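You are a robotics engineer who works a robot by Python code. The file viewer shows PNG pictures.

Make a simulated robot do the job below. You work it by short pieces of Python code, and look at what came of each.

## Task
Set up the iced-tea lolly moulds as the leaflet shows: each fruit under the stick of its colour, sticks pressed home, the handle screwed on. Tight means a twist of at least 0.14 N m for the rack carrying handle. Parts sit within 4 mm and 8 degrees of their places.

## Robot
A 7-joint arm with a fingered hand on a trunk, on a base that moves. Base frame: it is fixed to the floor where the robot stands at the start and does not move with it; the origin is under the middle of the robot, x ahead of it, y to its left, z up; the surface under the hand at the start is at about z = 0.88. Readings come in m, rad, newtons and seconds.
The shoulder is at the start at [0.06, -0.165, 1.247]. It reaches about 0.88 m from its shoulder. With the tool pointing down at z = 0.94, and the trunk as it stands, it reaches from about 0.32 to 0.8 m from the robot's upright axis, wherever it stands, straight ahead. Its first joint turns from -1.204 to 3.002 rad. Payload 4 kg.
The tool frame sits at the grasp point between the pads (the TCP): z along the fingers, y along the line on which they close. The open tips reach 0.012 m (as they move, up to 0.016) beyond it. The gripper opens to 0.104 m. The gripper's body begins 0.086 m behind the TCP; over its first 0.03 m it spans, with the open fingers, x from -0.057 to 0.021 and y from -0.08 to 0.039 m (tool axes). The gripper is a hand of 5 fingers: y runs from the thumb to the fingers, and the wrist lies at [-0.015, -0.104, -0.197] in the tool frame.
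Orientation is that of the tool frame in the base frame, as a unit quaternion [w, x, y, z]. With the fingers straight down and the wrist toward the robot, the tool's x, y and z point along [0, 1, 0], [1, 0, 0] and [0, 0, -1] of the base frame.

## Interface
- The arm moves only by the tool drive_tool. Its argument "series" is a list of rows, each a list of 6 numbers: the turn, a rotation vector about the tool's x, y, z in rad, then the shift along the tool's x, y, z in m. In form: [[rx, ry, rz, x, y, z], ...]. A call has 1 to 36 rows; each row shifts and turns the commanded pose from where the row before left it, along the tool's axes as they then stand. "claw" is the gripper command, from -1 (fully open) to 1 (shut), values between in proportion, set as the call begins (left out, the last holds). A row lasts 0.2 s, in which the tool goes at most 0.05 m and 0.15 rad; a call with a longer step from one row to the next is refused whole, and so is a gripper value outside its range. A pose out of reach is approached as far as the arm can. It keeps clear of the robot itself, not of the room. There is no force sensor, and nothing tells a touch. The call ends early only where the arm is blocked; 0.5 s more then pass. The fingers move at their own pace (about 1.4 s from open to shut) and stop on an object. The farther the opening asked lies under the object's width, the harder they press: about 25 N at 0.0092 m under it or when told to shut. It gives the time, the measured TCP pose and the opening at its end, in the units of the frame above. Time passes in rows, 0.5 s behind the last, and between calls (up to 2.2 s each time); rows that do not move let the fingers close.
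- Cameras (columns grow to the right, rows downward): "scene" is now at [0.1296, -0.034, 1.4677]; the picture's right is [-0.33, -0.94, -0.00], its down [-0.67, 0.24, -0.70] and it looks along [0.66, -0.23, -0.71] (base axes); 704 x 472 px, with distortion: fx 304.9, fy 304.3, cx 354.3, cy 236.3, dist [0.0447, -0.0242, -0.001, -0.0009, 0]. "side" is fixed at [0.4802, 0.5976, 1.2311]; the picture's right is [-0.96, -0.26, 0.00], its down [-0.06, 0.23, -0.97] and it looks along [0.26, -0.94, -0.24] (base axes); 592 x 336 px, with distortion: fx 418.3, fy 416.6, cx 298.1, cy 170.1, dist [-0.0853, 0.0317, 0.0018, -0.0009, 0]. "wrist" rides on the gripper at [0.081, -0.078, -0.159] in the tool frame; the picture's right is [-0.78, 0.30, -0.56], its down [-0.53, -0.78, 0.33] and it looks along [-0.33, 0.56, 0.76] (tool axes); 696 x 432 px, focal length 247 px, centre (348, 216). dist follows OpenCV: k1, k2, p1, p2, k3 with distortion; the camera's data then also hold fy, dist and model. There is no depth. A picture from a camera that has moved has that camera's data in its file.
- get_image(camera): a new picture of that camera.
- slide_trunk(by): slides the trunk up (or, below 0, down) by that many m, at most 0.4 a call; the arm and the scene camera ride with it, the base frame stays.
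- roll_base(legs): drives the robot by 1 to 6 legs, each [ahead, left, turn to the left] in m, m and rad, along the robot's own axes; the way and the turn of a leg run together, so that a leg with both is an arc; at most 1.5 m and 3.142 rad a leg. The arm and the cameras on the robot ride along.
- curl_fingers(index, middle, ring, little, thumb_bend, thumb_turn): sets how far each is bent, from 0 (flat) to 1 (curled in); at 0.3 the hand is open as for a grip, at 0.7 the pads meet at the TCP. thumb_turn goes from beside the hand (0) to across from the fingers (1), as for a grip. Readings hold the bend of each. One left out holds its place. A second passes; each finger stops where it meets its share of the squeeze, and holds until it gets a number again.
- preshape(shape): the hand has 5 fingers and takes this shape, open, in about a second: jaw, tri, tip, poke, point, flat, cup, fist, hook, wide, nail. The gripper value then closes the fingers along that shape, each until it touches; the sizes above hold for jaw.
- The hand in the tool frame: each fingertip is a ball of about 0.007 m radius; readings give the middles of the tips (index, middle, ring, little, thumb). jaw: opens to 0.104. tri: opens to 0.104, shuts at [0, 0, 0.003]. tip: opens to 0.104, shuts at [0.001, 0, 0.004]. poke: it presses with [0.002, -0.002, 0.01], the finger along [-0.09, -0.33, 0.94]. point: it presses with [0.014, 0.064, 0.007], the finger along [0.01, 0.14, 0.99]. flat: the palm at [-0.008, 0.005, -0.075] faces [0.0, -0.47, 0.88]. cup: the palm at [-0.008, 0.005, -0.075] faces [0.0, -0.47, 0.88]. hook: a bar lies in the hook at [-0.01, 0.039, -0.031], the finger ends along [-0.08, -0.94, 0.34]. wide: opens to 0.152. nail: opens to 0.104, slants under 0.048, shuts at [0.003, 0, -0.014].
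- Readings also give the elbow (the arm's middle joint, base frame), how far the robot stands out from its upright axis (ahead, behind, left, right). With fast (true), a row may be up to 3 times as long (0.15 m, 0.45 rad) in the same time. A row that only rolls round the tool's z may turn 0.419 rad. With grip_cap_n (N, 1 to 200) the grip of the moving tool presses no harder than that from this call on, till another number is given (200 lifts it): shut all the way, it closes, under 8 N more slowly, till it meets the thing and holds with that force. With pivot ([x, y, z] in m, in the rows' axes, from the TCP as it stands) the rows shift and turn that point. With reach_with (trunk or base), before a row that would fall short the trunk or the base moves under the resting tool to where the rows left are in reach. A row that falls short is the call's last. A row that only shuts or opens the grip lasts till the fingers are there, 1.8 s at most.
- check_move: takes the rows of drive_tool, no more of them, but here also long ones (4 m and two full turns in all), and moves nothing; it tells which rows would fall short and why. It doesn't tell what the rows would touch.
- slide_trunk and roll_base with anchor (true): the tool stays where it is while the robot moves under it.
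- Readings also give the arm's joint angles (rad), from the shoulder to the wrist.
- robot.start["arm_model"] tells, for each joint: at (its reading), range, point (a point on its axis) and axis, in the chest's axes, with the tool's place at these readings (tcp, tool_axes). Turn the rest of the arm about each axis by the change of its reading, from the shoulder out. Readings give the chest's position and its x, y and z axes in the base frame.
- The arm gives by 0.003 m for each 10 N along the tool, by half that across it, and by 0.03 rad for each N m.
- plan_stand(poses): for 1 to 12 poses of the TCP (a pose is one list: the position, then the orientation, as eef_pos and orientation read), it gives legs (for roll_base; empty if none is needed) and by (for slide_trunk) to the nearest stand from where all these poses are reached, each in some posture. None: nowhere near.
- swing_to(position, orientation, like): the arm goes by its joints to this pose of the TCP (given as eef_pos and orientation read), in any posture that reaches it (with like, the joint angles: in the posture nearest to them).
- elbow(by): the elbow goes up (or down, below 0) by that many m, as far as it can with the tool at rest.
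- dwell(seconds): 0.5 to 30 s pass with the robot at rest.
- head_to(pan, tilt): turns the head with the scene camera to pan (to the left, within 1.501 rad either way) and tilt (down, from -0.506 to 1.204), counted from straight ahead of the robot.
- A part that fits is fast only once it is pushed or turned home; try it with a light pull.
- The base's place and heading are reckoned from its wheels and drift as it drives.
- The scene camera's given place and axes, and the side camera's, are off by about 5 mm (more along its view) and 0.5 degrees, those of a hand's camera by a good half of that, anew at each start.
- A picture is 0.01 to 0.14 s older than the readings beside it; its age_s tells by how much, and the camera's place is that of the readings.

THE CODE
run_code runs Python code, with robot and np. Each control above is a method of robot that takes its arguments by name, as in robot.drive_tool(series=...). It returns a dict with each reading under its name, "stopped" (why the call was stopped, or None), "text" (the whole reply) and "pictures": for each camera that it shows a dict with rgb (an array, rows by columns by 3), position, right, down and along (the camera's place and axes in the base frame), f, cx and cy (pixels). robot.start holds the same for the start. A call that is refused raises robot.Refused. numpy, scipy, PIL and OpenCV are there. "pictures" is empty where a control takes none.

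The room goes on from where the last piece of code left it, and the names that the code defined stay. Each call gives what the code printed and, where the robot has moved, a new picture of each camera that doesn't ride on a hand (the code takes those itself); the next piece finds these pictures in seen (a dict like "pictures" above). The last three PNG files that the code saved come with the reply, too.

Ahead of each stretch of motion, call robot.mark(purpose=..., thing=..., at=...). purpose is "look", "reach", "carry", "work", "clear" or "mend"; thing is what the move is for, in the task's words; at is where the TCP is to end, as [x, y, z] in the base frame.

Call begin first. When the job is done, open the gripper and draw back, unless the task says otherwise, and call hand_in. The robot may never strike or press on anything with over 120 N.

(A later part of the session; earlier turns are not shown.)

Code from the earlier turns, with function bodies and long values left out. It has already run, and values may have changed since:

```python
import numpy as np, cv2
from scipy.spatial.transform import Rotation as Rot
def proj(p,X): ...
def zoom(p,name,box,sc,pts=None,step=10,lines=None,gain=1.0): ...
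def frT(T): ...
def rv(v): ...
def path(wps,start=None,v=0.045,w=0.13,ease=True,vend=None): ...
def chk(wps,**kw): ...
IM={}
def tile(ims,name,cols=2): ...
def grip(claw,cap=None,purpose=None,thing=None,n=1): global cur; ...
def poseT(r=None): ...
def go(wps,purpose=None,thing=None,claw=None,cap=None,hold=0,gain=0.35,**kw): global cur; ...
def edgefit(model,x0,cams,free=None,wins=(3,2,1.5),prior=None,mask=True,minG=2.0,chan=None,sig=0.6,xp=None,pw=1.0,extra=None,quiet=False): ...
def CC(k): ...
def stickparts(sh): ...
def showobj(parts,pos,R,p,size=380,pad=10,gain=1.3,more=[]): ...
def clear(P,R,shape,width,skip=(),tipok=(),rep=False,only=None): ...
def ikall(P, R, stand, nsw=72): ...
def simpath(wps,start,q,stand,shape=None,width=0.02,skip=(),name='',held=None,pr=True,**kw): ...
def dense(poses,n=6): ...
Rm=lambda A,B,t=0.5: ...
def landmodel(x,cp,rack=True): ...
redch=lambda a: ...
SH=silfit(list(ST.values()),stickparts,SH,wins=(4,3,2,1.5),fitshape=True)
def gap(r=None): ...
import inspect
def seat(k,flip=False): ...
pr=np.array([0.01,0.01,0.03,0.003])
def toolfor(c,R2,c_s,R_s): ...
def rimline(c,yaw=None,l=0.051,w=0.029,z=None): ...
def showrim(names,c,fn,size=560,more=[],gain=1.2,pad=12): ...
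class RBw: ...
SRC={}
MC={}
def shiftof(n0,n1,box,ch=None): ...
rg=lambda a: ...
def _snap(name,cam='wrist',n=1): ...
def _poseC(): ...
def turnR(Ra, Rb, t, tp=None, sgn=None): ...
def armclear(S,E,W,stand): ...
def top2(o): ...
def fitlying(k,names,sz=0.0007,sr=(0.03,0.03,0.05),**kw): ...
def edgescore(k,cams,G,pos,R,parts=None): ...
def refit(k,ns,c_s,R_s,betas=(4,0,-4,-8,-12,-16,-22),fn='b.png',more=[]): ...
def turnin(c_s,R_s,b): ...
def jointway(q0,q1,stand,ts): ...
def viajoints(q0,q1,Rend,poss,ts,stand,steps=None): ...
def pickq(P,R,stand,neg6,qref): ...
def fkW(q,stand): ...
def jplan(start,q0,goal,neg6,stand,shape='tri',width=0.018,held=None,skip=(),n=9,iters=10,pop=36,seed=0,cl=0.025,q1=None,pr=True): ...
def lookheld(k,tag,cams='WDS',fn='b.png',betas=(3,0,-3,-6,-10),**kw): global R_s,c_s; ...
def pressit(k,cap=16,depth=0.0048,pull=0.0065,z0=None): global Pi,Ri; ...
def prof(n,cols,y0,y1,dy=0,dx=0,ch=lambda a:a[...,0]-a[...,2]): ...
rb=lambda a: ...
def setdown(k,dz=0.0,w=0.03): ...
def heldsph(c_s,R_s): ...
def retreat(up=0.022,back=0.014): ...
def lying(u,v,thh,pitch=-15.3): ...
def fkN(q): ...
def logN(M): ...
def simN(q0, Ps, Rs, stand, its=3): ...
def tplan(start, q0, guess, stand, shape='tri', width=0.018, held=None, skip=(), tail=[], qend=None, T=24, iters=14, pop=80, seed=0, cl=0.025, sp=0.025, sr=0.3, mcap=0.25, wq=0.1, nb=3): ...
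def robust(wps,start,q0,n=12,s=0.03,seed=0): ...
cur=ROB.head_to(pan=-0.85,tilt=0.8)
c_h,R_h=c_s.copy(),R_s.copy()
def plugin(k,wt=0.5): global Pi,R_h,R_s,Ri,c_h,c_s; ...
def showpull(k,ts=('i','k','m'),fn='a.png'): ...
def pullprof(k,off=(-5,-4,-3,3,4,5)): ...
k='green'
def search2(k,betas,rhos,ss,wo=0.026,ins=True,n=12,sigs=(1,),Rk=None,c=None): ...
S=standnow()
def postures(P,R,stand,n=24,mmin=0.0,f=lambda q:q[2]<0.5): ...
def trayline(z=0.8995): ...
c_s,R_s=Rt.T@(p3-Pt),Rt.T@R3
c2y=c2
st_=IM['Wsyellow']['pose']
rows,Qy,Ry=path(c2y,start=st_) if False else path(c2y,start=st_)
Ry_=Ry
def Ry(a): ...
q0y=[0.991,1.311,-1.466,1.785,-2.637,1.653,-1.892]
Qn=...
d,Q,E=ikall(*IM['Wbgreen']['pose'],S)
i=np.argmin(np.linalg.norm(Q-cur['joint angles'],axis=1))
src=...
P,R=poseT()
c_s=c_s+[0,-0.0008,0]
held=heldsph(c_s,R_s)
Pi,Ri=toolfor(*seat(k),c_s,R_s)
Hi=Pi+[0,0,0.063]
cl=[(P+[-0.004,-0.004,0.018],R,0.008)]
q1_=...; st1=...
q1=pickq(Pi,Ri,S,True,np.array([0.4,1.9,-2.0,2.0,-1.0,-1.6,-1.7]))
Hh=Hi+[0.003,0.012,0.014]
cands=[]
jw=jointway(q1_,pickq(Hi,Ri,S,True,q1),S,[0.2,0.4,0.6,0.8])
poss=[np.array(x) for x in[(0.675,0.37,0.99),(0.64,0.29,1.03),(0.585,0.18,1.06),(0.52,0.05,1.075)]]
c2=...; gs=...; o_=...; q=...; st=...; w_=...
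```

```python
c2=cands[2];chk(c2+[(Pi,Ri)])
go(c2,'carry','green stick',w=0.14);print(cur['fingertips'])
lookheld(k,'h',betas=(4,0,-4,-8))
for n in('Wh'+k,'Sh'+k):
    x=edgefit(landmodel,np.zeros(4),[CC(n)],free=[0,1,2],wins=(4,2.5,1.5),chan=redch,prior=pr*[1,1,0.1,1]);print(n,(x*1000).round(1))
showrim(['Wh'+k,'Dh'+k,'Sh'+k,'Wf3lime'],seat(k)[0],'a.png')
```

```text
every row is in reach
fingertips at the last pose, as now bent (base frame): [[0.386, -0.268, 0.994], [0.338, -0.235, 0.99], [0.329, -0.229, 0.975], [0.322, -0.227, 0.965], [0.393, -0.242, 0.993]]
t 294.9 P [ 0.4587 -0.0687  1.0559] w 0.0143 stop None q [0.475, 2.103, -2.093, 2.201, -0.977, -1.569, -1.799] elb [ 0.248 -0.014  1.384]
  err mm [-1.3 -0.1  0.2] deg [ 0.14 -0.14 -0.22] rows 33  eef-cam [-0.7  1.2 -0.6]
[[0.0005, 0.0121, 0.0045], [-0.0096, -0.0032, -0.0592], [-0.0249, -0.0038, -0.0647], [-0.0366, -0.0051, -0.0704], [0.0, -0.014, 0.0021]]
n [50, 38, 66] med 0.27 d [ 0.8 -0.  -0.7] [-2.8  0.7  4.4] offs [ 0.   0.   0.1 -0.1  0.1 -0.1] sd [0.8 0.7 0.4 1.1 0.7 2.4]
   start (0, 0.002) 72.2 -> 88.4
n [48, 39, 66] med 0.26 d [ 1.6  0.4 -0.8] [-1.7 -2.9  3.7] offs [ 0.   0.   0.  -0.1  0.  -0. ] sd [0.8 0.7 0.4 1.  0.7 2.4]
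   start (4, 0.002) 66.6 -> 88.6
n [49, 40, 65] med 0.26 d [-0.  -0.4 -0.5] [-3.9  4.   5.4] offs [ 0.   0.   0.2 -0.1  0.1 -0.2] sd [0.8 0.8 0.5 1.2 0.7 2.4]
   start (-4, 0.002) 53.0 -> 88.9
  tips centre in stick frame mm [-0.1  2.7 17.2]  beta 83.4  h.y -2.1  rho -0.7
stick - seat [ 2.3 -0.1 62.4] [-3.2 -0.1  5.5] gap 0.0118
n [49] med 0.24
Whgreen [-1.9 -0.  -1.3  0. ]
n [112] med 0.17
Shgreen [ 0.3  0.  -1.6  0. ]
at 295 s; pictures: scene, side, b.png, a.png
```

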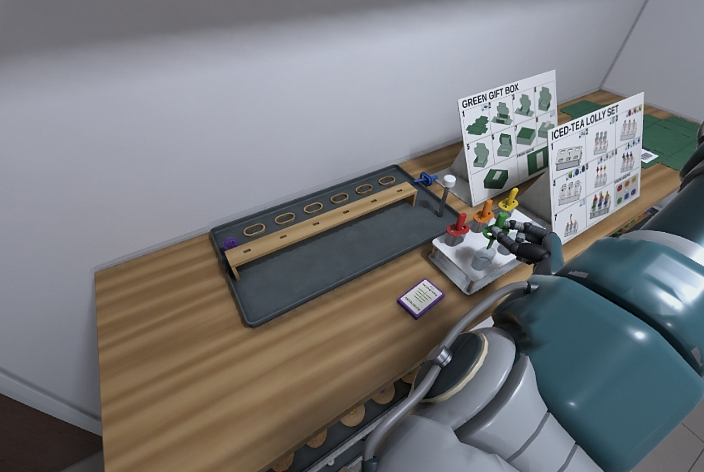

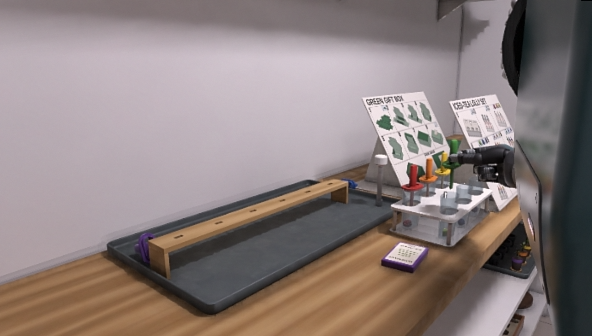

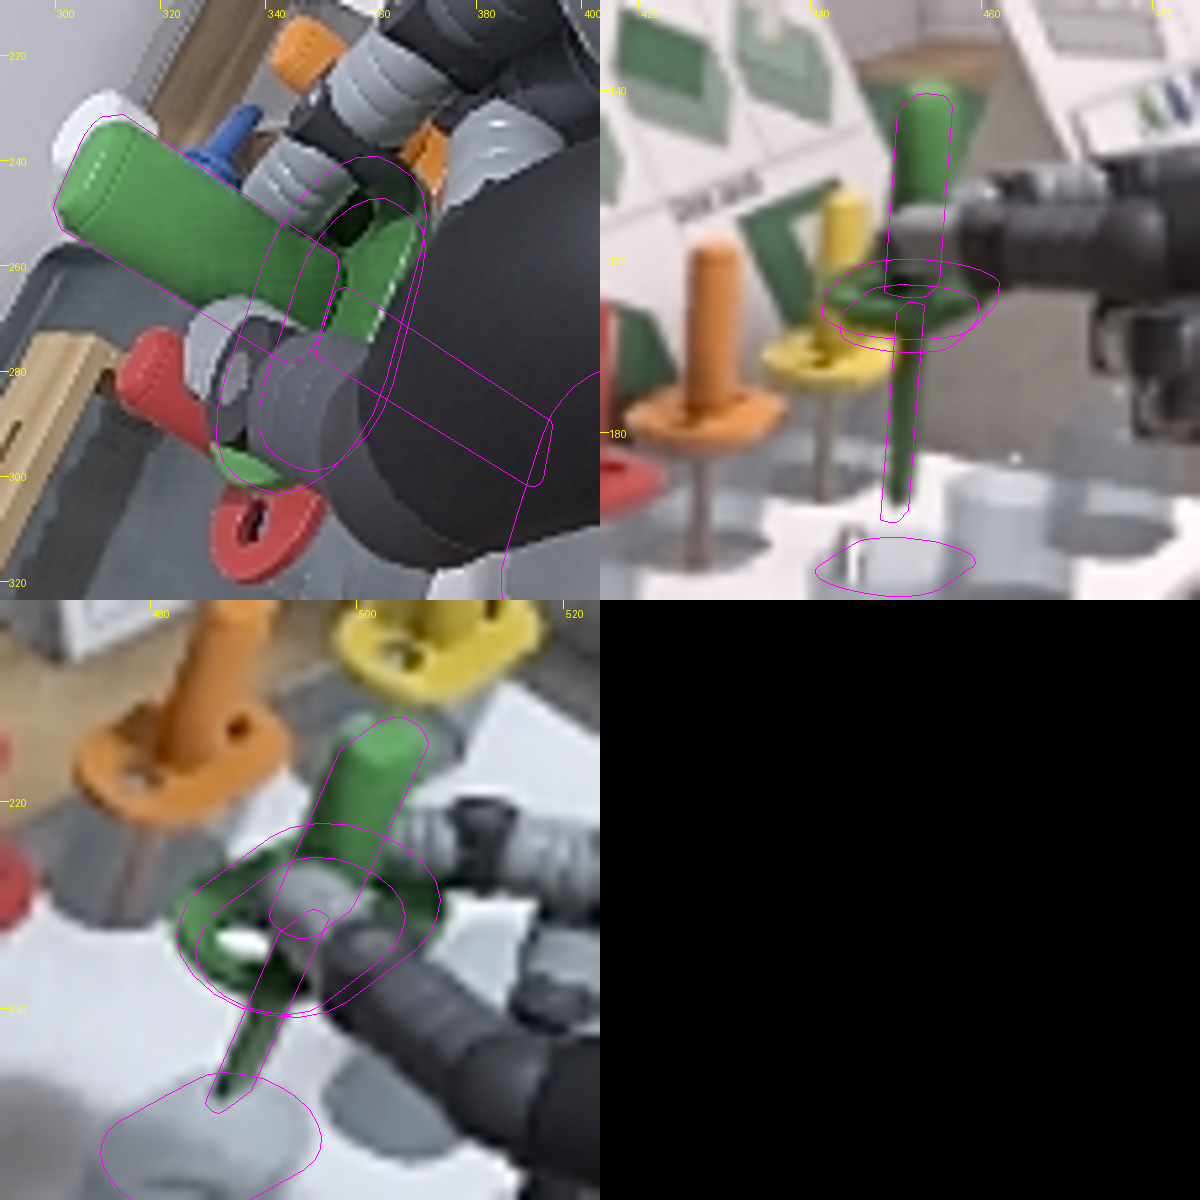

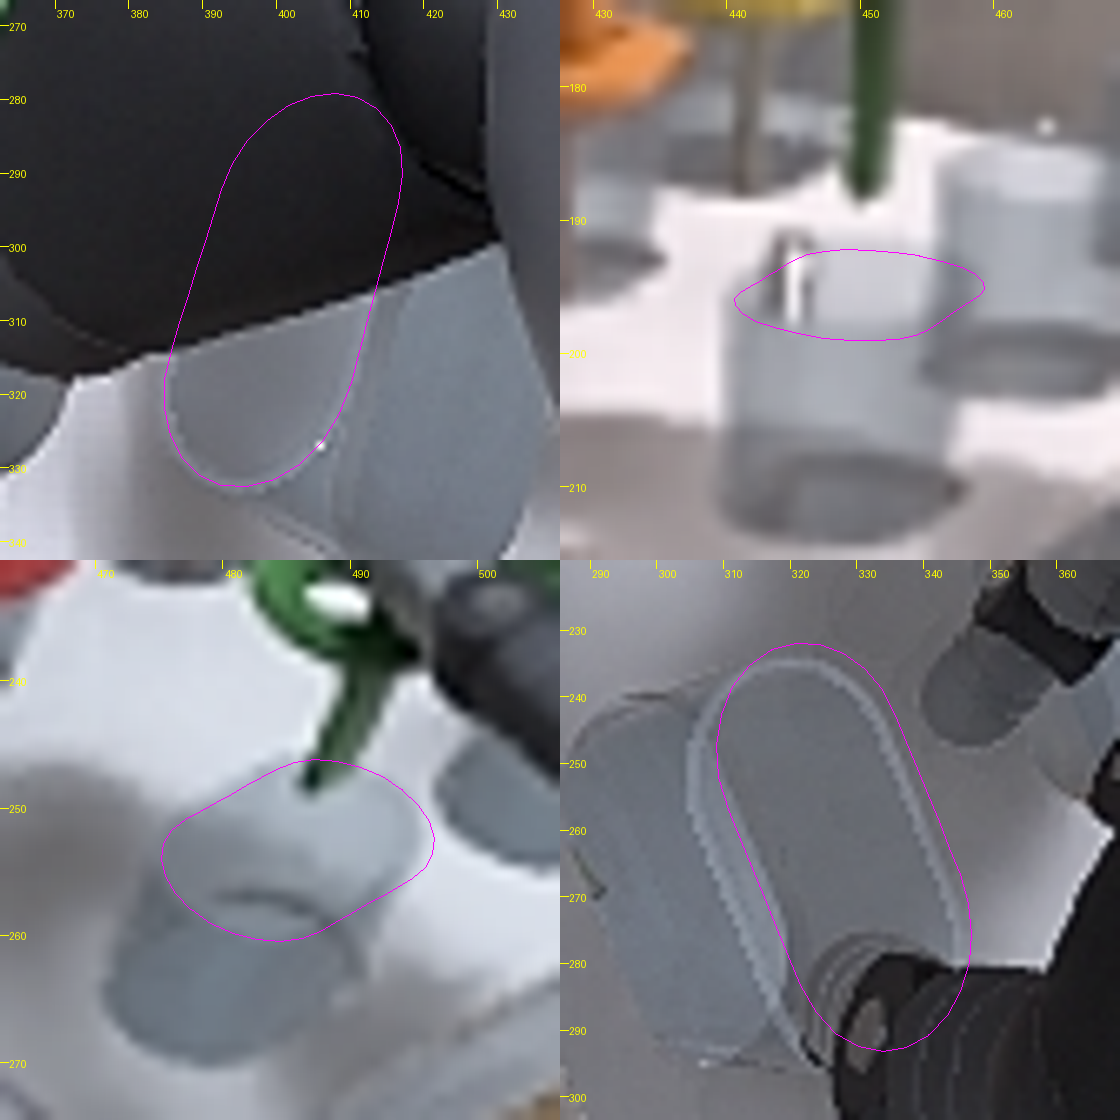

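```python
MC[k]=seat(k)[0]+[-0.0003,0.0003,0]
c_0,R_0=Ri.T@(seat(k)[0]-Pi),Ri.T@seat(k)[1];c_s,R_s=0.85*c_s+0.15*c_0,Rm(R_0,R_s,0.7)
def lowerin(k):
    global Pi,Ri,c_h,R_h
    Pi,Ri=toolfor(MC[k],seat(k)[1],c_s,R_s);c_h,R_h=c_s.copy(),R_s.copy();print(clear(Pi,Ri,'tip',0.029,rep=True,skip=['s_'+k]))
    w_=[(Pi+[0,0,0.04],Ri,0.012),(Pi+[0,0,0.009],Ri,0.012)];simpath(w_+[(Pi,Ri)],poseT(),cur['joint angles'],S,name='ins');chk(w_+[(Pi-[0,0,0.005],Ri)])
    go(w_,'carry',k+' stick');return lookheld(k,'i',betas=(0,-3))
p2,R2=lowerin(k)
```

```text
{'cups': np.float64(9.5), 'rack': np.float64(21.9), 's_red': np.float64(64.2), 'counter': np.float64(64.6), 's_orange': np.float64(76.4)}
ins        rows 6 ikerr 0.0mm jm 0.33 arm 0.155 body 0.163 dq 0.05 q [ 0.55  1.88 -2.2   2.09 -0.85 -1.67 -1.78] E [ 0.28 -0.03  1.32] {}
every row is in reach
fingertips at the last pose, as now bent (base frame): [[0.383, -0.267, 0.989], [0.33, -0.229, 0.987], [0.323, -0.225, 0.972], [0.318, -0.221, 0.961], [0.391, -0.242, 0.989]]
t 296.5 P [ 0.4564 -0.0699  1.0024] w 0.0143 stop None q [0.525, 1.918, -2.171, 2.129, -0.864, -1.672, -1.798] elb [ 0.275 -0.032  1.329]
  err mm [-1.2 -0.8  0.4] deg [-0.12  0.1  -0.09] rows 6  eef-cam [ 0.3  0.2 -1.4]
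n [43, 34, 48] med 0.26 d [ 0.7 -0.5  0.4] [-1.6 -0.4  2.9] offs [ 0.   0.   0.3 -0.3 -0.2 -0.1] sd [1.  0.9 0.5 1.3 1.3 2.3]
   start (0, 0) 78.0 -> 79.4
n [41, 35, 49] med 0.27 d [-1.1 -0.6  0.6] [-1.8 -0.7  2.4] offs [ 0.   0.   0.3 -0.3 -0.  -0.1] sd [1.  0.9 0.5 1.3 1.2 2.4]
   start (0, 0.002) 75.9 -> 79.4
n [41, 36, 50] med 0.28 d [-1.6 -1.   0.7] [-2.6  1.7  2.1] offs [ 0.   0.   0.2 -0.3 -0.  -0. ] sd [1.  0.8 0.5 1.2 1.2 2.5]
   start (-3, 0.002) 74.4 -> 79.5
  tips centre in stick frame mm [ 0.4  3.1 16.5]  beta 82.2  h.y -3.5  rho -0.3
stick - seat [ 0.5 -1.5  9.9] [-2.5 -1.2  2. ] gap 0.0118
at 296 s; pictures: scene, side, b.png
```

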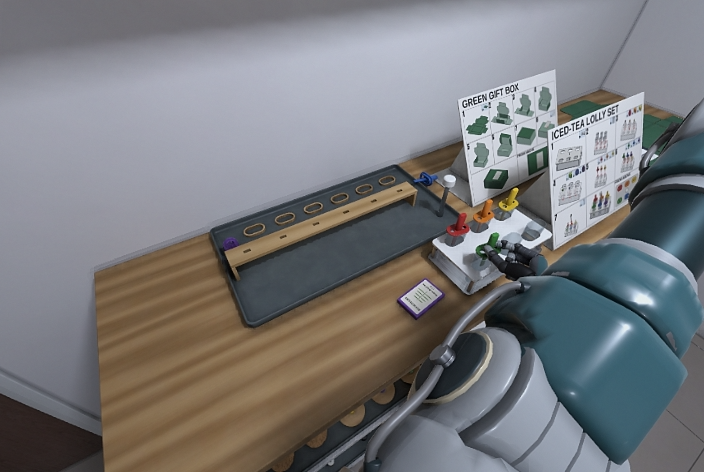

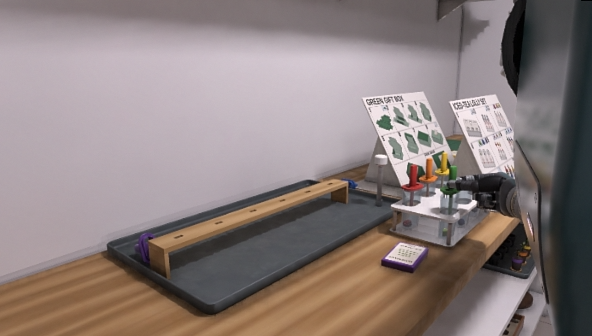

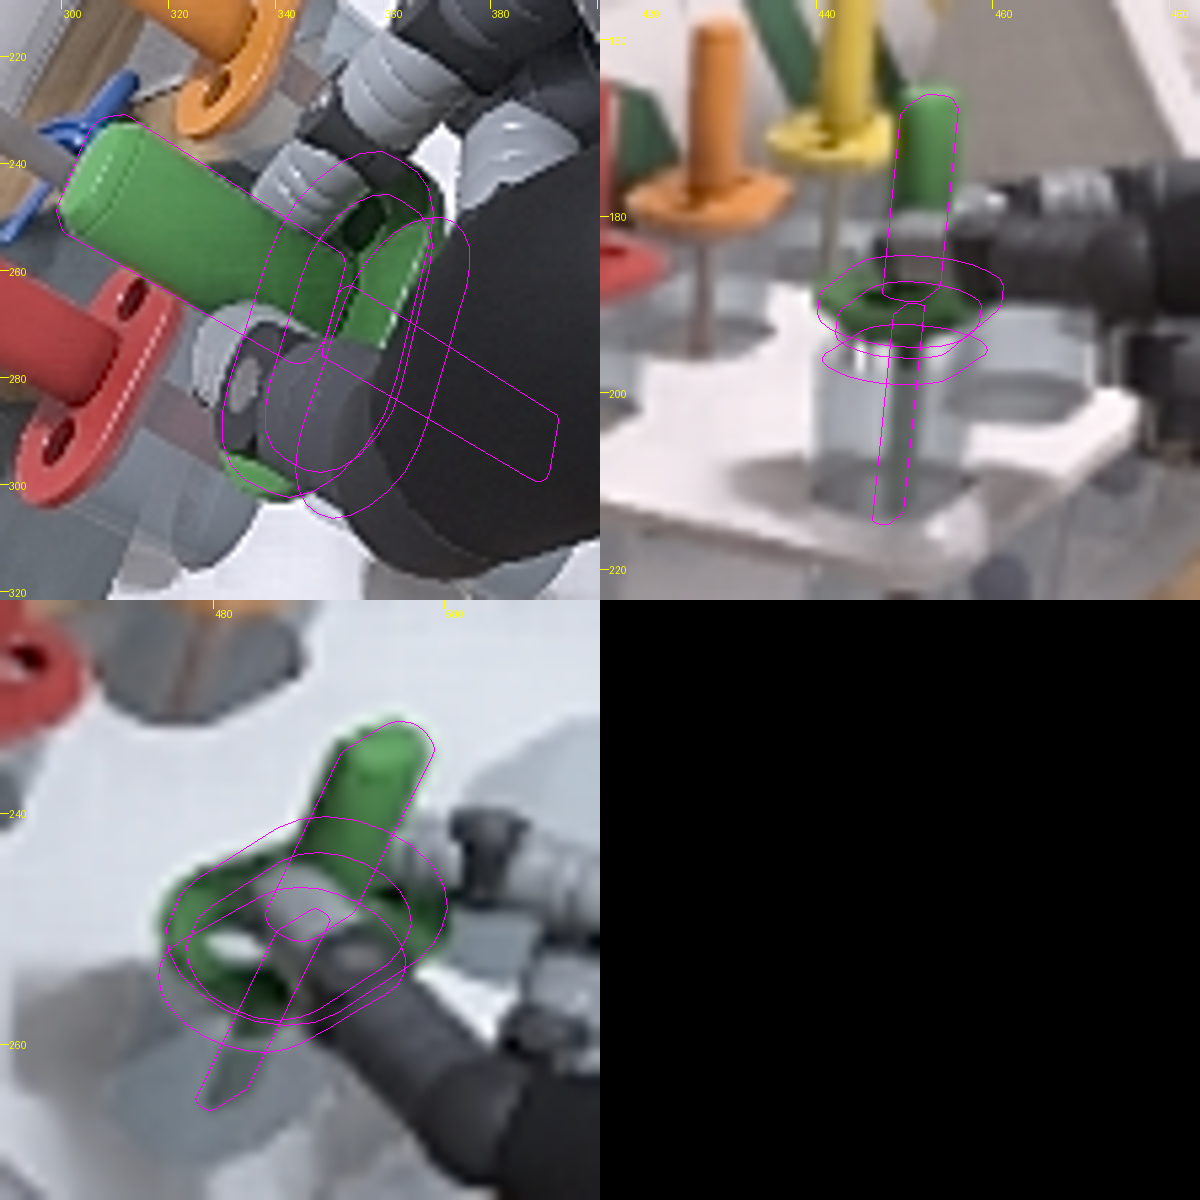

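```python
p2,R2=plugin(k,0.35)
```

```text
tips centre in stick frame mm [ 0.1  2.5 16.9]  beta 82.9  h.y -2.0  rho -1.6
t 297.5 P [ 0.4563 -0.068   0.9946] w 0.0147 stop None q [0.532, 1.895, -2.175, 2.124, -0.84, -1.676, -1.792] elb [ 0.278 -0.029  1.322]
  err mm [-1.1  1.5  1.4] deg [-0.05 -0.12 -0.16] rows 4  eef-cam [ 0.5 -0.8 -0.6]
n [44, 38, 45] med 0.26 d [-1.7 -1.1  1.5] [-1.2  4.1  2.1] offs [ 0.   0.   0.3 -0.1 -0.1 -0.1] sd [0.9 1.  0.5 1.6 1.2 2.6]
   start (0, 0.002) 70.2 -> 80.0
n [44, 38, 45] med 0.25 d [-2.5 -1.1  1.3] [-1.6  7.   2.3] offs [-0.   0.   0.3 -0.  -0.1 -0.1] sd [0.9 0.9 0.5 1.4 1.1 2.4]
   start (-3, 0.002) 59.2 -> 80.2
n [44, 37, 46] med 0.25 d [ 0.  -0.6  1.3] [-0.4  4.5  2.6] offs [ 0.   0.   0.3 -0.1 -0.2 -0.1] sd [0.9 0.9 0.5 1.5 1.2 2.5]
   start (0, 0) 57.9 -> 79.7
  tips centre in stick frame mm [ 0.9  4.  15.4]  beta 86.9  h.y -3.4  rho 0.4
stick - seat [-0.3 -0.1  2.2] [-1.5  3.9  2.1] gap 0.0118
at 297 s; pictures: scene, side, b.png
```

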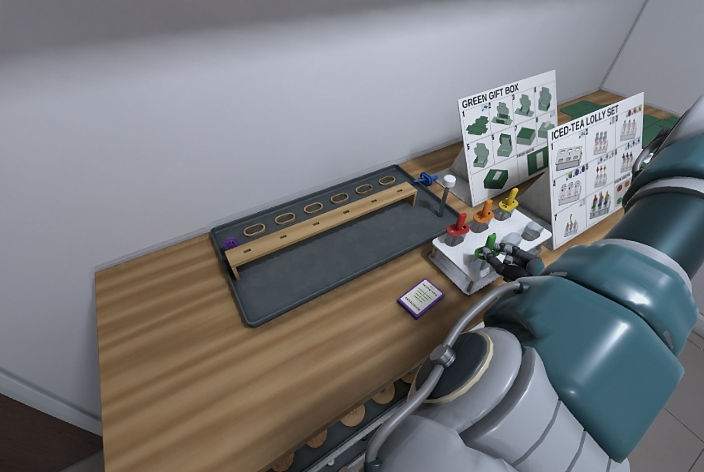

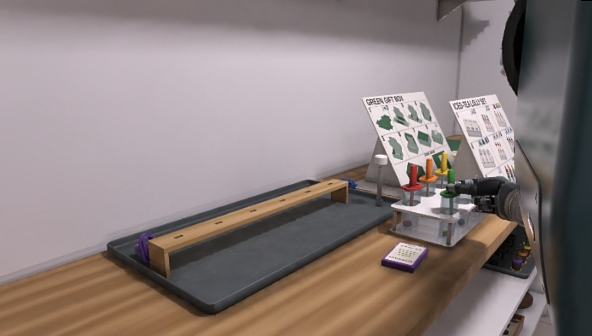

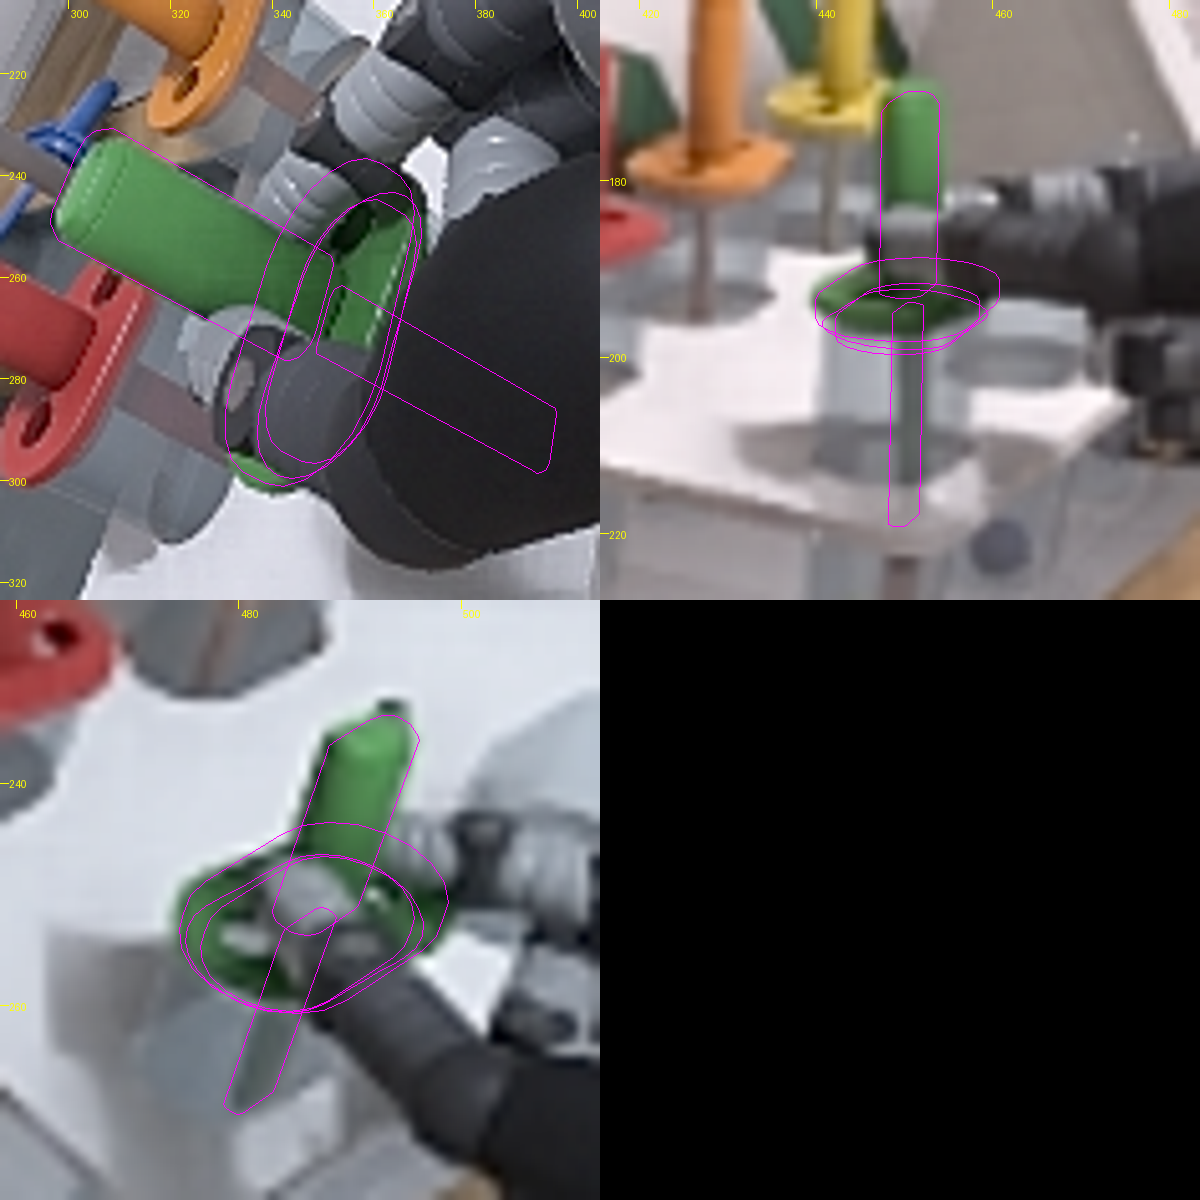

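```python
import inspect
k='green'
Pt,Rt=poseT();p2,R2=Pt+Rt@c_s,Rt@R_s
tile([showobj(stickparts(SH),p2,R2,CC(n+k),size=600,pad=10,more=[rimline(MC[k])]) for n in ['Wi','Wj','Dj']],'a.png')
ims=[]
for n,h in (('Wj',45),('Dj',22),('Sj',22)):
    p=CC(n+k);c=proj(p,frT(MC[k]+[0,0,0.005]))[0].astype(int)
    ims.append(zoom(p,None,(c[0]-h,c[1]-h,c[0]+h,c[1]+h),300/h,gain=1.2,step=10))
tile(ims,'b.png')
print(SH); print([ (v.min(0).round(4),v.max(0).round(4)) for v in stickparts(SH)])
print(c_s,R_s,c_h,R_h,Pi,Ri)
```

```text
[0.0187 0.0097 0.0499 0.0553 0.0338 0.0054 0.0447 0.0258 0.0041 0.0121 0.0041 0.0509 0.0044]
[(array([-0.0093, -0.0048,  0.0054]), array([0.0093, 0.0048, 0.0499])), (array([-0.0276, -0.0169,  0.0005]), array([0.0276, 0.0169, 0.0049])), (array([-0.0224, -0.0129, -0.0041]), array([0.0224, 0.0129, 0.    ])), (array([-0.0061, -0.0021, -0.0509]), array([0.0061, 0.0021, 0.    ]))]
[-0.0151  0.0018  0.0083] [[-0.0597 -0.0531  0.9968]
 [-0.9982  0.0068 -0.0594]
 [-0.0036 -0.9986 -0.0534]] [-0.0164  0.0008  0.0081] [[-0.0307 -0.1238  0.9918]
 [-0.999  -0.0286 -0.0345]
 [ 0.0326 -0.9919 -0.1228]] [ 0.4571 -0.0691  0.9935] [[ 0.1237  0.0259  0.992 ]
 [-0.031  -0.9991  0.03  ]
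 [ 0.9918 -0.0345 -0.1228]]
at 297 s; pictures: a.png, b.png
```

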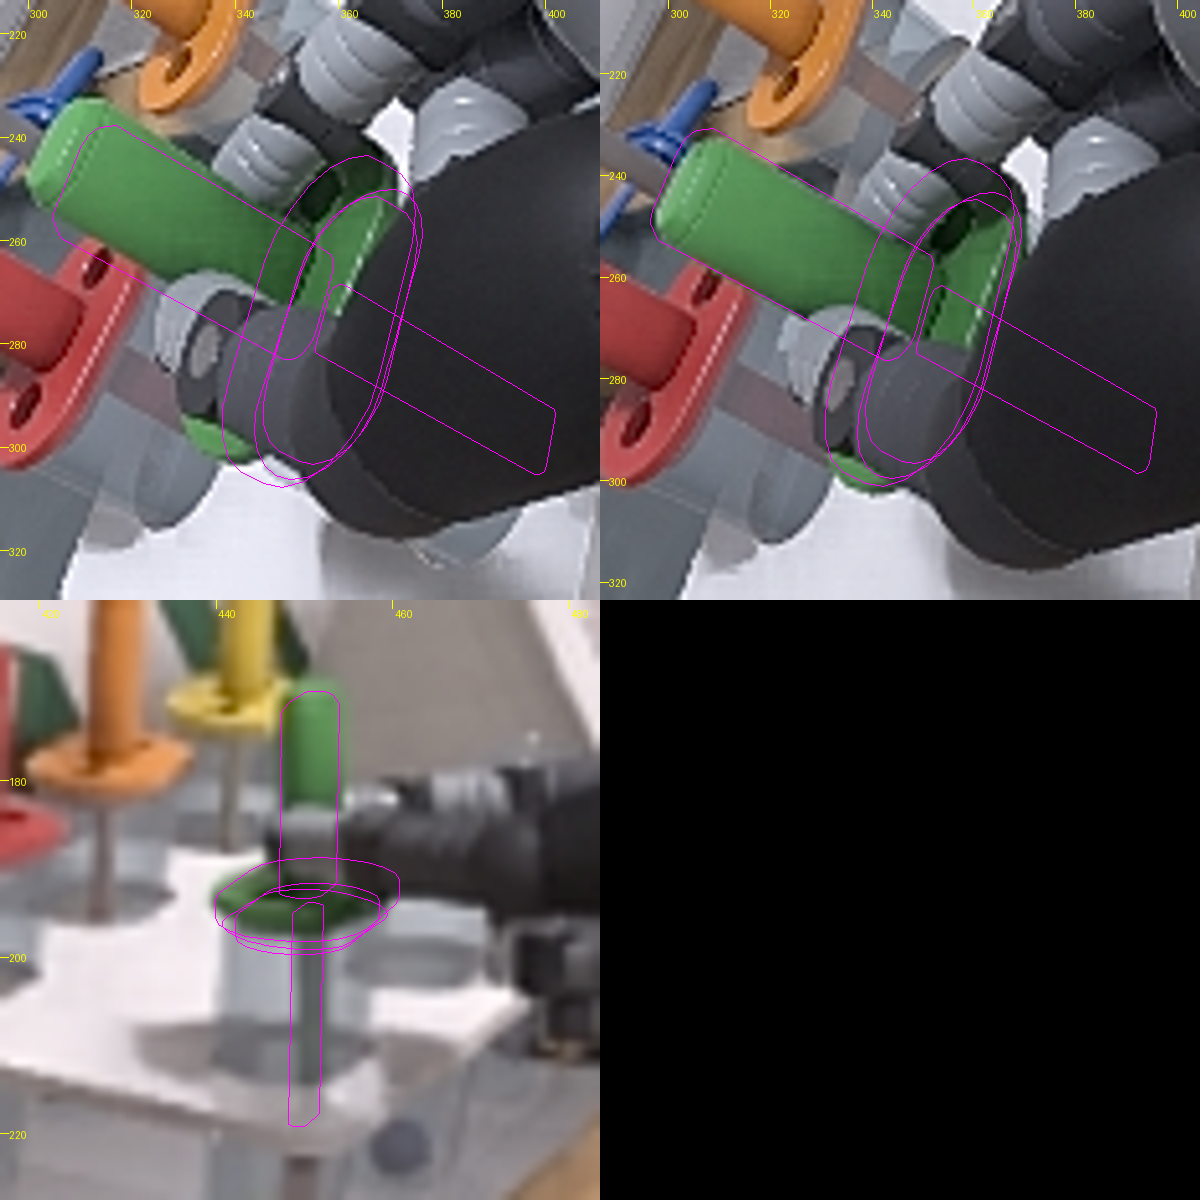

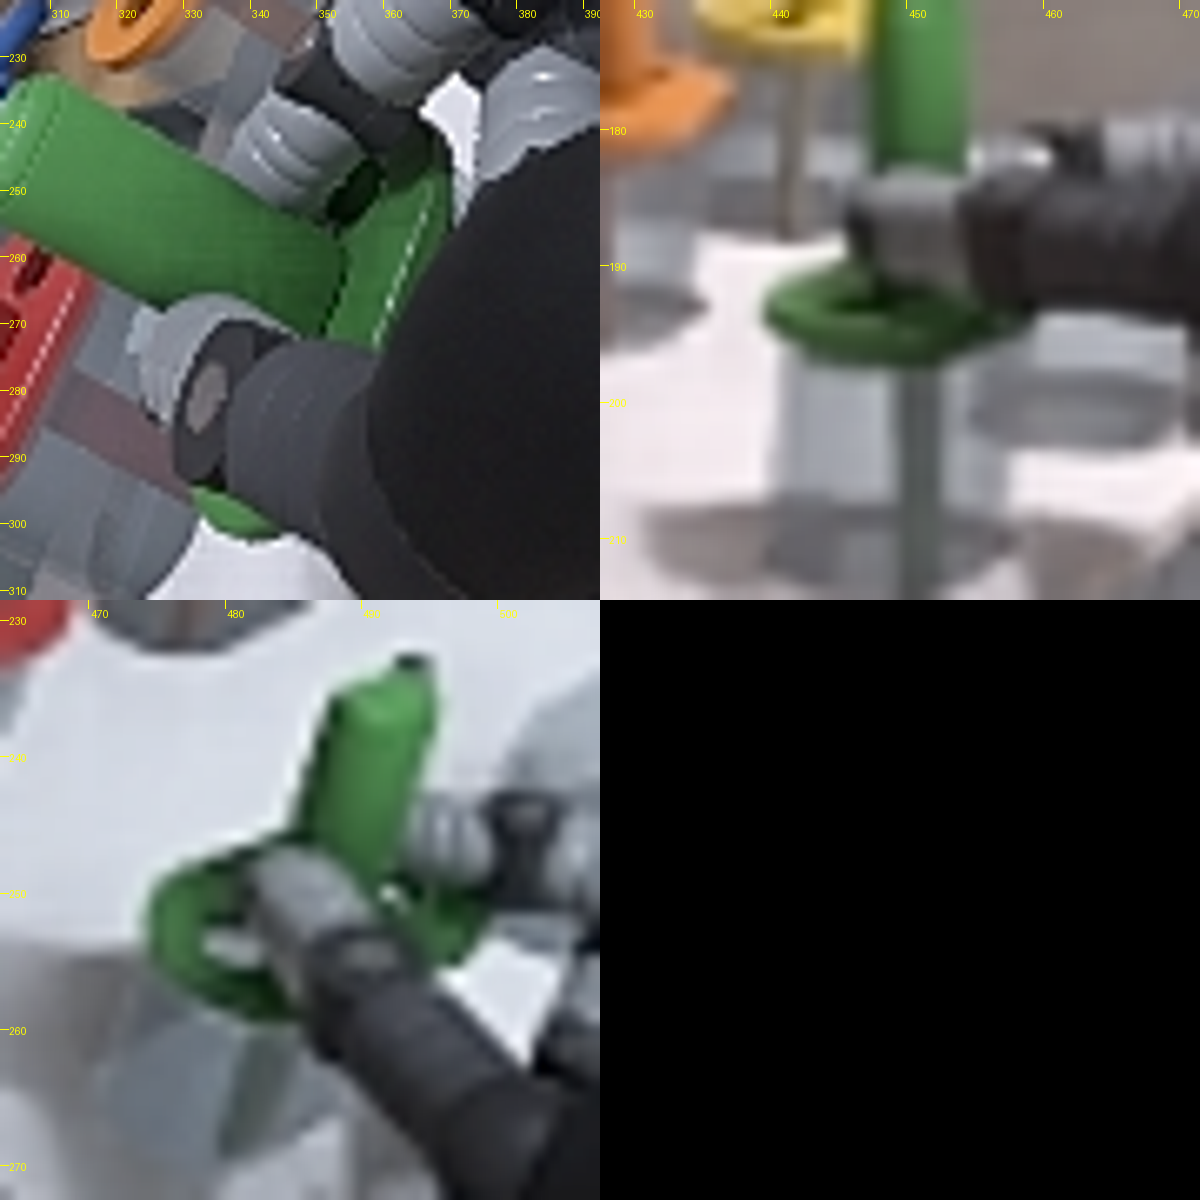

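```python
ims=[]
for n in ['Wi','Wj']:
    ims.append(zoom(IM[n+k],None,(295,220,395,320),6,gain=1.4,step=10))
for n in ['Di','Dj']:
    ims.append(zoom(IM[n+k],None,(425,160,475,210),12,gain=1.3,step=10))
tile(ims,'a.png',2)
print(IM['Wi'+k]['pose'],IM['Wj'+k]['pose'])
for kk in ['red','orange','yellow']:
    print(kk,[n for n in IM if n.endswith(kk)])
```

```text
(array([ 0.4567, -0.0697,  1.0029]), array([[ 0.1175,  0.0376,  0.9924],
       [-0.0137, -0.9991,  0.0395],
       [ 0.993 , -0.0182, -0.1169]])) (array([ 0.4564, -0.068 ,  0.9945]), array([[ 0.1222,  0.024 ,  0.9922],
       [-0.0306, -0.9991,  0.028 ],
       [ 0.992 , -0.0338, -0.1214]]))
red ['Wared', 'Wbred', 'Wgred', 'Wlred', 'Dlred', 'Slred', 'Whred', 'Dhred', 'Shred', 'Wired', 'Dired', 'Sired', 'Wjred', 'Djred', 'Sjred', 'Wkred', 'Dkred', 'Skred', 'Wmred', 'Dmred', 'Smred', 'Dnred', 'Wored', 'Dored', 'Dpred', 'Wpred']
orange ['Wf1orange', 'Wf2orange', 'Df2orange', 'Wf3orange', 'Df3orange', 'Waorange', 'Wborange', 'Dborange', 'Wgorange', 'Wlorange', 'Dlorange', 'Slorange', 'Whorange', 'Dhorange', 'Shorange', 'Wiorange', 'Diorange', 'Siorange', 'Wjorange', 'Djorange', 'Sjorange', 'Wkorange', 'Dkorange', 'Skorange', 'Wmorange', 'Dmorange', 'Smorange', 'Wm2orange', 'Dporange', 'Wporange']
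yellow ['Wayellow', 'Wbyellow', 'Wlyellow', 'Dlyellow', 'Wryellow', 'Dryellow', 'Sryellow', 'Wsyellow', 'Dsyellow', 'Whyellow', 'Dhyellow', 'Shyellow', 'Wiyellow', 'Diyellow', 'Siyellow', 'Wjyellow', 'Djyellow', 'Sjyellow', 'Wkyellow', 'Dkyellow', 'Skyellow', 'Wmyellow', 'Dmyellow', 'Smyellow', 'Dpyellow', 'Wpyellow']
at 297 s; pictures: a.png
```

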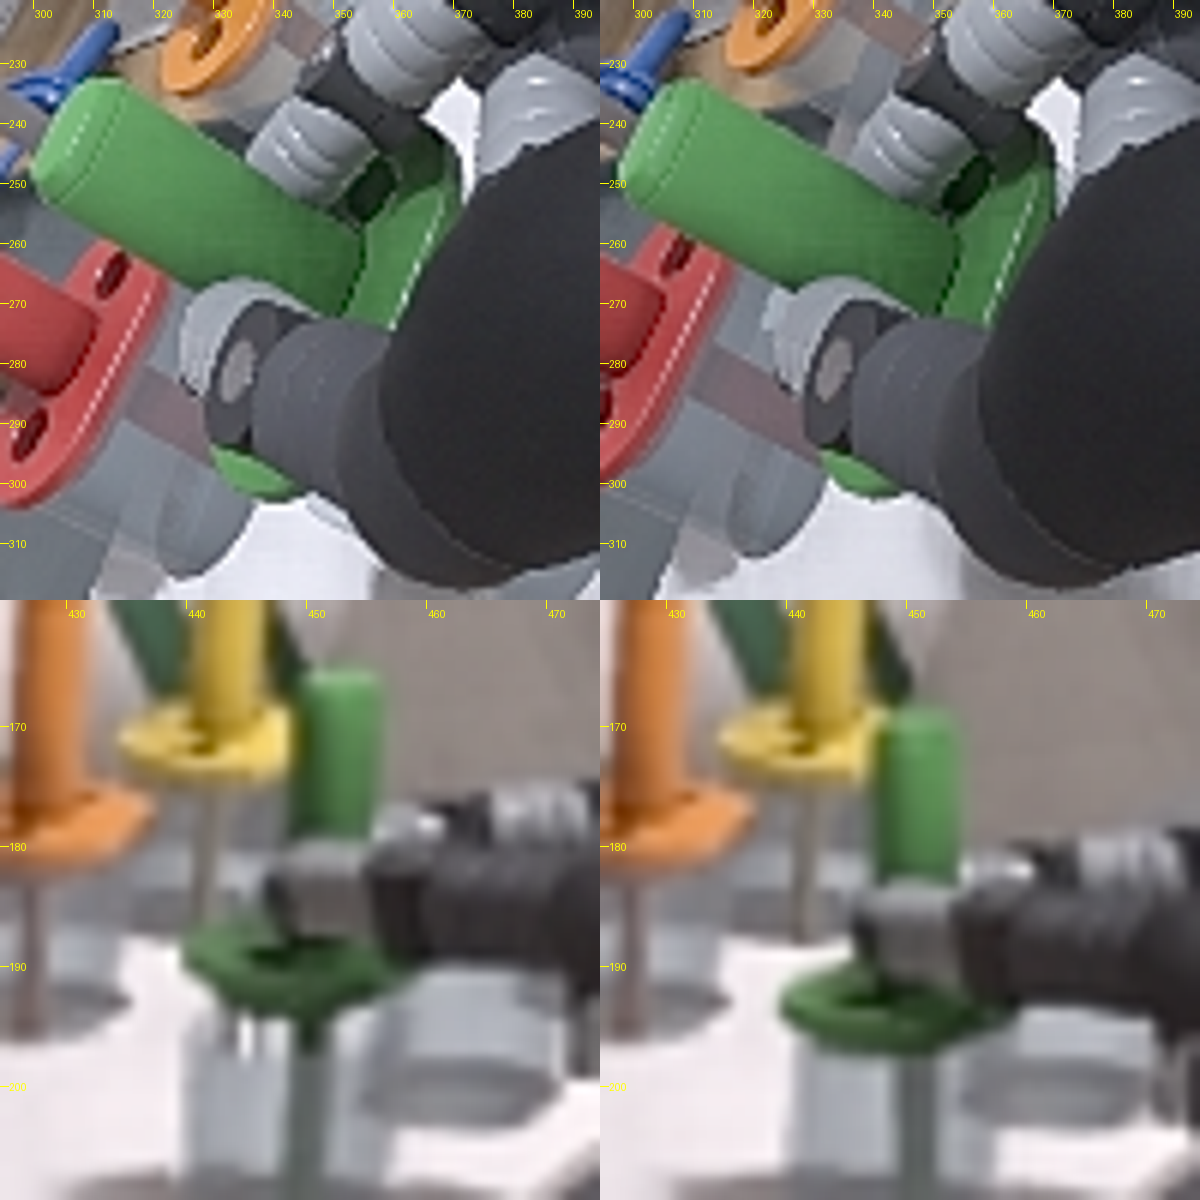

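```python
ims=[]
for n in ['Dpyellow','Dh'+k,'Di'+k,'Dj'+k]:
    p=CC(n)
    ims.append(zoom(p,None,(434,180,466,212),18,gain=1.3,step=5,lines=[rimline(MC[k])] if n in('Dpyellow',) else []))
tile(ims,'a.png',2)
p=CC('Dj'+k)
print(proj(p,frT(MC[k])),proj(p,frT(MC[k]+[0.001,0,0]))-proj(p,frT(MC[k])),proj(p,frT(MC[k]+[0,0.001,0]))-proj(p,frT(MC[k])),proj(p,frT(MC[k]+[0,0,0.001]))-proj(p,frT(MC[k])))
for n in ['Dpyellow','Dh'+k,'Di'+k,'Dj'+k]:
    a=IM[n]['rgb'].astype(float)
    print(n)
    for r in (197,199,201,203): print(r,a[r,436:462].mean(1).round().astype(int))
```

```text
[[450.1059 195.6178]] [[-0.4796 -0.0954]] [[-0.178   0.1147]] [[ 0.0452 -0.469 ]]
Dpyellow
197 [220 217 216 216 168 139 126 109 109 203 119 149 158 159 157 155 153 150 144 120 102  99 105 105 104 106]
199 [227 226 224 223 171 137 128 136 134 139 135 136 137 137 136 135 133 130 126 110 100 100  99  92  93  94]
201 [237 237 238 237 172 145 145 150 151 148 156 157 150 144 140 138 134 130 119  96  94 102 108 113 118 120]
203 [240 239 240 243 177 141 145 150 152 154 162 165 166 167 167 162 156 151 146 145 130 122 131 128 126 131]
Dhgreen
197 [230 228 229 231 179 150 138 117 119 224 135 179 190 191 190 190 188 185 181 142 109 104 119 146 157 162]
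199 [233 233 234 236 182 148 141 150 149 152 156 161 161 161 159 156 152 147 144 121 104 101 103  99  98  99]
201 [238 237 239 240 174 146 145 151 153 153 158 162 163 162 161 158 153 149 134  98  96 102 109 113 119 121]
203 [237 236 237 243 176 142 145 151 154 156 163 166 166 164 162 158 153 151 146 140 127 121 129 128 126 135]
Digreen
197 [231 230 232 233 181 152 139 120 119 224 136 182 189  84  38  50  95 163 175 140 109 107 119 147 159 163]
199 [234 234 235 237 183 149 142 149 149 152 157 164 158  85  71  78 102 137 137 117 103 101 102  98  98  98]
201 [238 238 239 241 175 146 145 152 151 155 162 167 149  83  72  79 108 142 129  98  95 103 109 113 118 120]
203 [237 236 239 242 176 142 145 151 153 157 165 169 129  75  73  82 115 147 142 137 126 120 129 128 127 131]
Djgreen
197 [231 230 231 233 234 170 129  87  77  61  58  49  49  39  33  33  34  65  99 110 111 108 114 130 156 162]
199 [235 234 235 237 227 168 142 149 155 154 154 163 166 112  68  71  76 119 142 119 104  99  99  99 100 100]
201 [239 238 239 242 227 165 142 149 152 154 157 162 166 112  68  71  75 118 130  96  94  99 104 114 119 119]
203 [237 237 237 240 210 165 143 149 152 155 159 162 165 122  71  72  76 124 150 142 128 116 116 123 126 131]
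at 297 s; pictures: a.png
```

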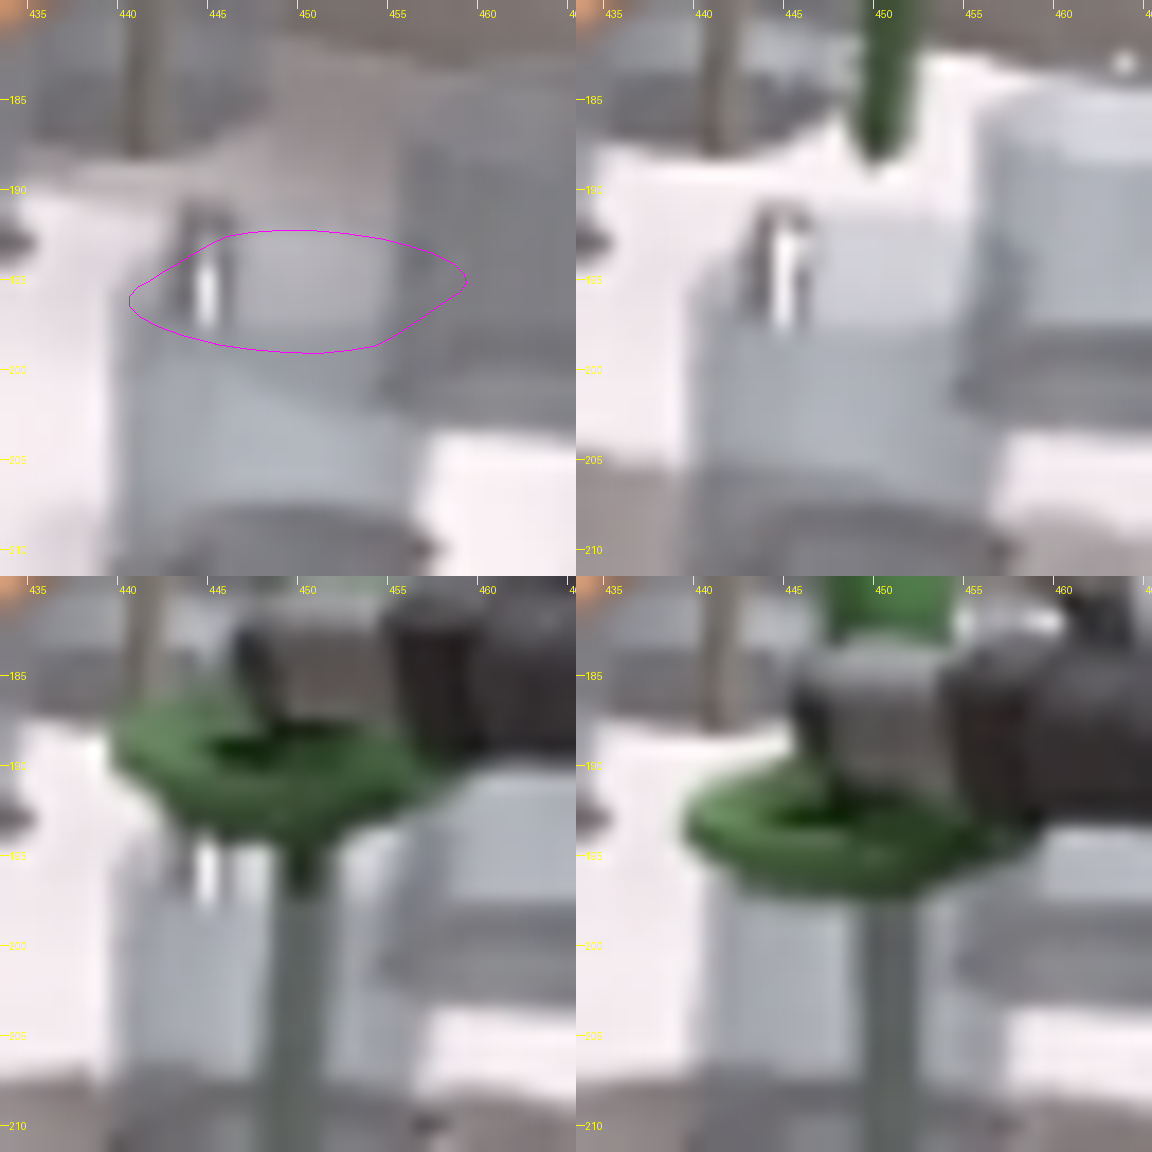

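```python
MC[k]=MC[k]+[0.0018,0,0]
P0,R0_=poseT()
Pi,Ri=toolfor(MC[k],seat(k)[1],c_s,R_s);print(Pi,P0,np.degrees(Rot.from_matrix(Ri@R0_.T).as_rotvec()))
w_=[(P0+[0,0,0.004],R0_,0.004),(Pi+[0,0,0.0075],Ri,0.004)]
chk(w_)
go(w_,'mend','green stick')
c_h,R_h=c_s.copy(),R_s.copy()
lookheld(k,'i',betas=(0,-3))
ims=[zoom(IM[n],None,(434,180,466,212),18,gain=1.3,step=5) for n in ['Dh'+k,'Di'+k]]
tile(ims,'a.png',2)
a=IM['Di'+k]['rgb'].astype(float)
for r in (197,199,201,203,205,206): print(r,a[r,436:462].mean(1).round().astype(int))
```

```text
[ 0.4575 -0.0681  0.9918] [ 0.4564 -0.068   0.9945] [ 1.5008 -3.8929 -2.1025]
every row is in reach
fingertips at the last pose, as now bent (base frame): [[0.384, -0.267, 0.999], [0.333, -0.226, 0.993], [0.328, -0.222, 0.978], [0.323, -0.218, 0.966], [0.393, -0.243, 1.0]]
t 298.4 P [ 0.4569 -0.0685  0.9976] w 0.0132 stop None q [0.555, 1.868, -2.19, 2.124, -0.808, -1.735, -1.749] elb [ 0.281 -0.033  1.312]
  err mm [-0.5 -0.6 -1.3] deg [-0.1   0.11  0.11] rows 2  eef-cam [-0.3  0.5 -0.9]
n [43, 38, 52] med 0.23 d [-0.3  0.6 -2.6] [-0.2 -1.   0.8] offs [ 0.   0.   0.3 -0.2 -0.2 -0.1] sd [0.9 1.  0.4 1.3 1.  2.5]
   start (0, 0) 72.6 -> 82.3
n [45, 36, 50] med 0.24 d [-0.8  0.3 -2.8] [-0.6  1.6  0.6] offs [ 0.   0.   0.2 -0.2 -0.2  0. ] sd [0.9 1.  0.4 1.3 1.1 2.4]
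   start (-3, 0) 72.4 -> 81.0
n [44, 38, 50] med 0.24 d [-2.5 -0.  -2.7] [-1.1  1.3  0.6] offs [ 0.   0.   0.3 -0.2 -0.1  0.1] sd [0.9 0.9 0.5 1.3 1.1 2.4]
   start (-3, 0.002) 59.4 -> 80.6
  tips centre in stick frame mm [ 0.3  3.3 18.1]  beta 85.9  h.y -3.6  rho 1.3
stick - seat [-0.6  0.2  4.1] [-0.3 -1.   0.9] gap 0.0119
197 [233 232 234 234 189 161 140 127 107 139  98 102  60  38  41  58 116 150 160 135 111 106 116 143 156 161]
199 [235 234 237 237 186 150 140 147 149 150 158 144  85  66  73  95 147 142 139 119 104 103 102  98 100 102]
201 [239 238 240 242 187 146 145 152 151 154 163 136  75  67  75 100 147 142 130  99  94 100 107 113 119 119]
203 [238 238 239 243 176 147 146 152 153 156 166 124  66  67  76 114 153 151 146 140 126 117 130 127 127 131]
205 [238 238 239 235 176 141 145 151 150 154 159 113  65  68  78 151 164 157 147 143 139 156 215 239 236 241]
206 [239 239 239 233 168 133 138 141 141 148 156 109  65  66  80 161 164 157 149 141 140 166 217 236 234 237]
at 298 s; pictures: scene, side, b.png, a.png
```

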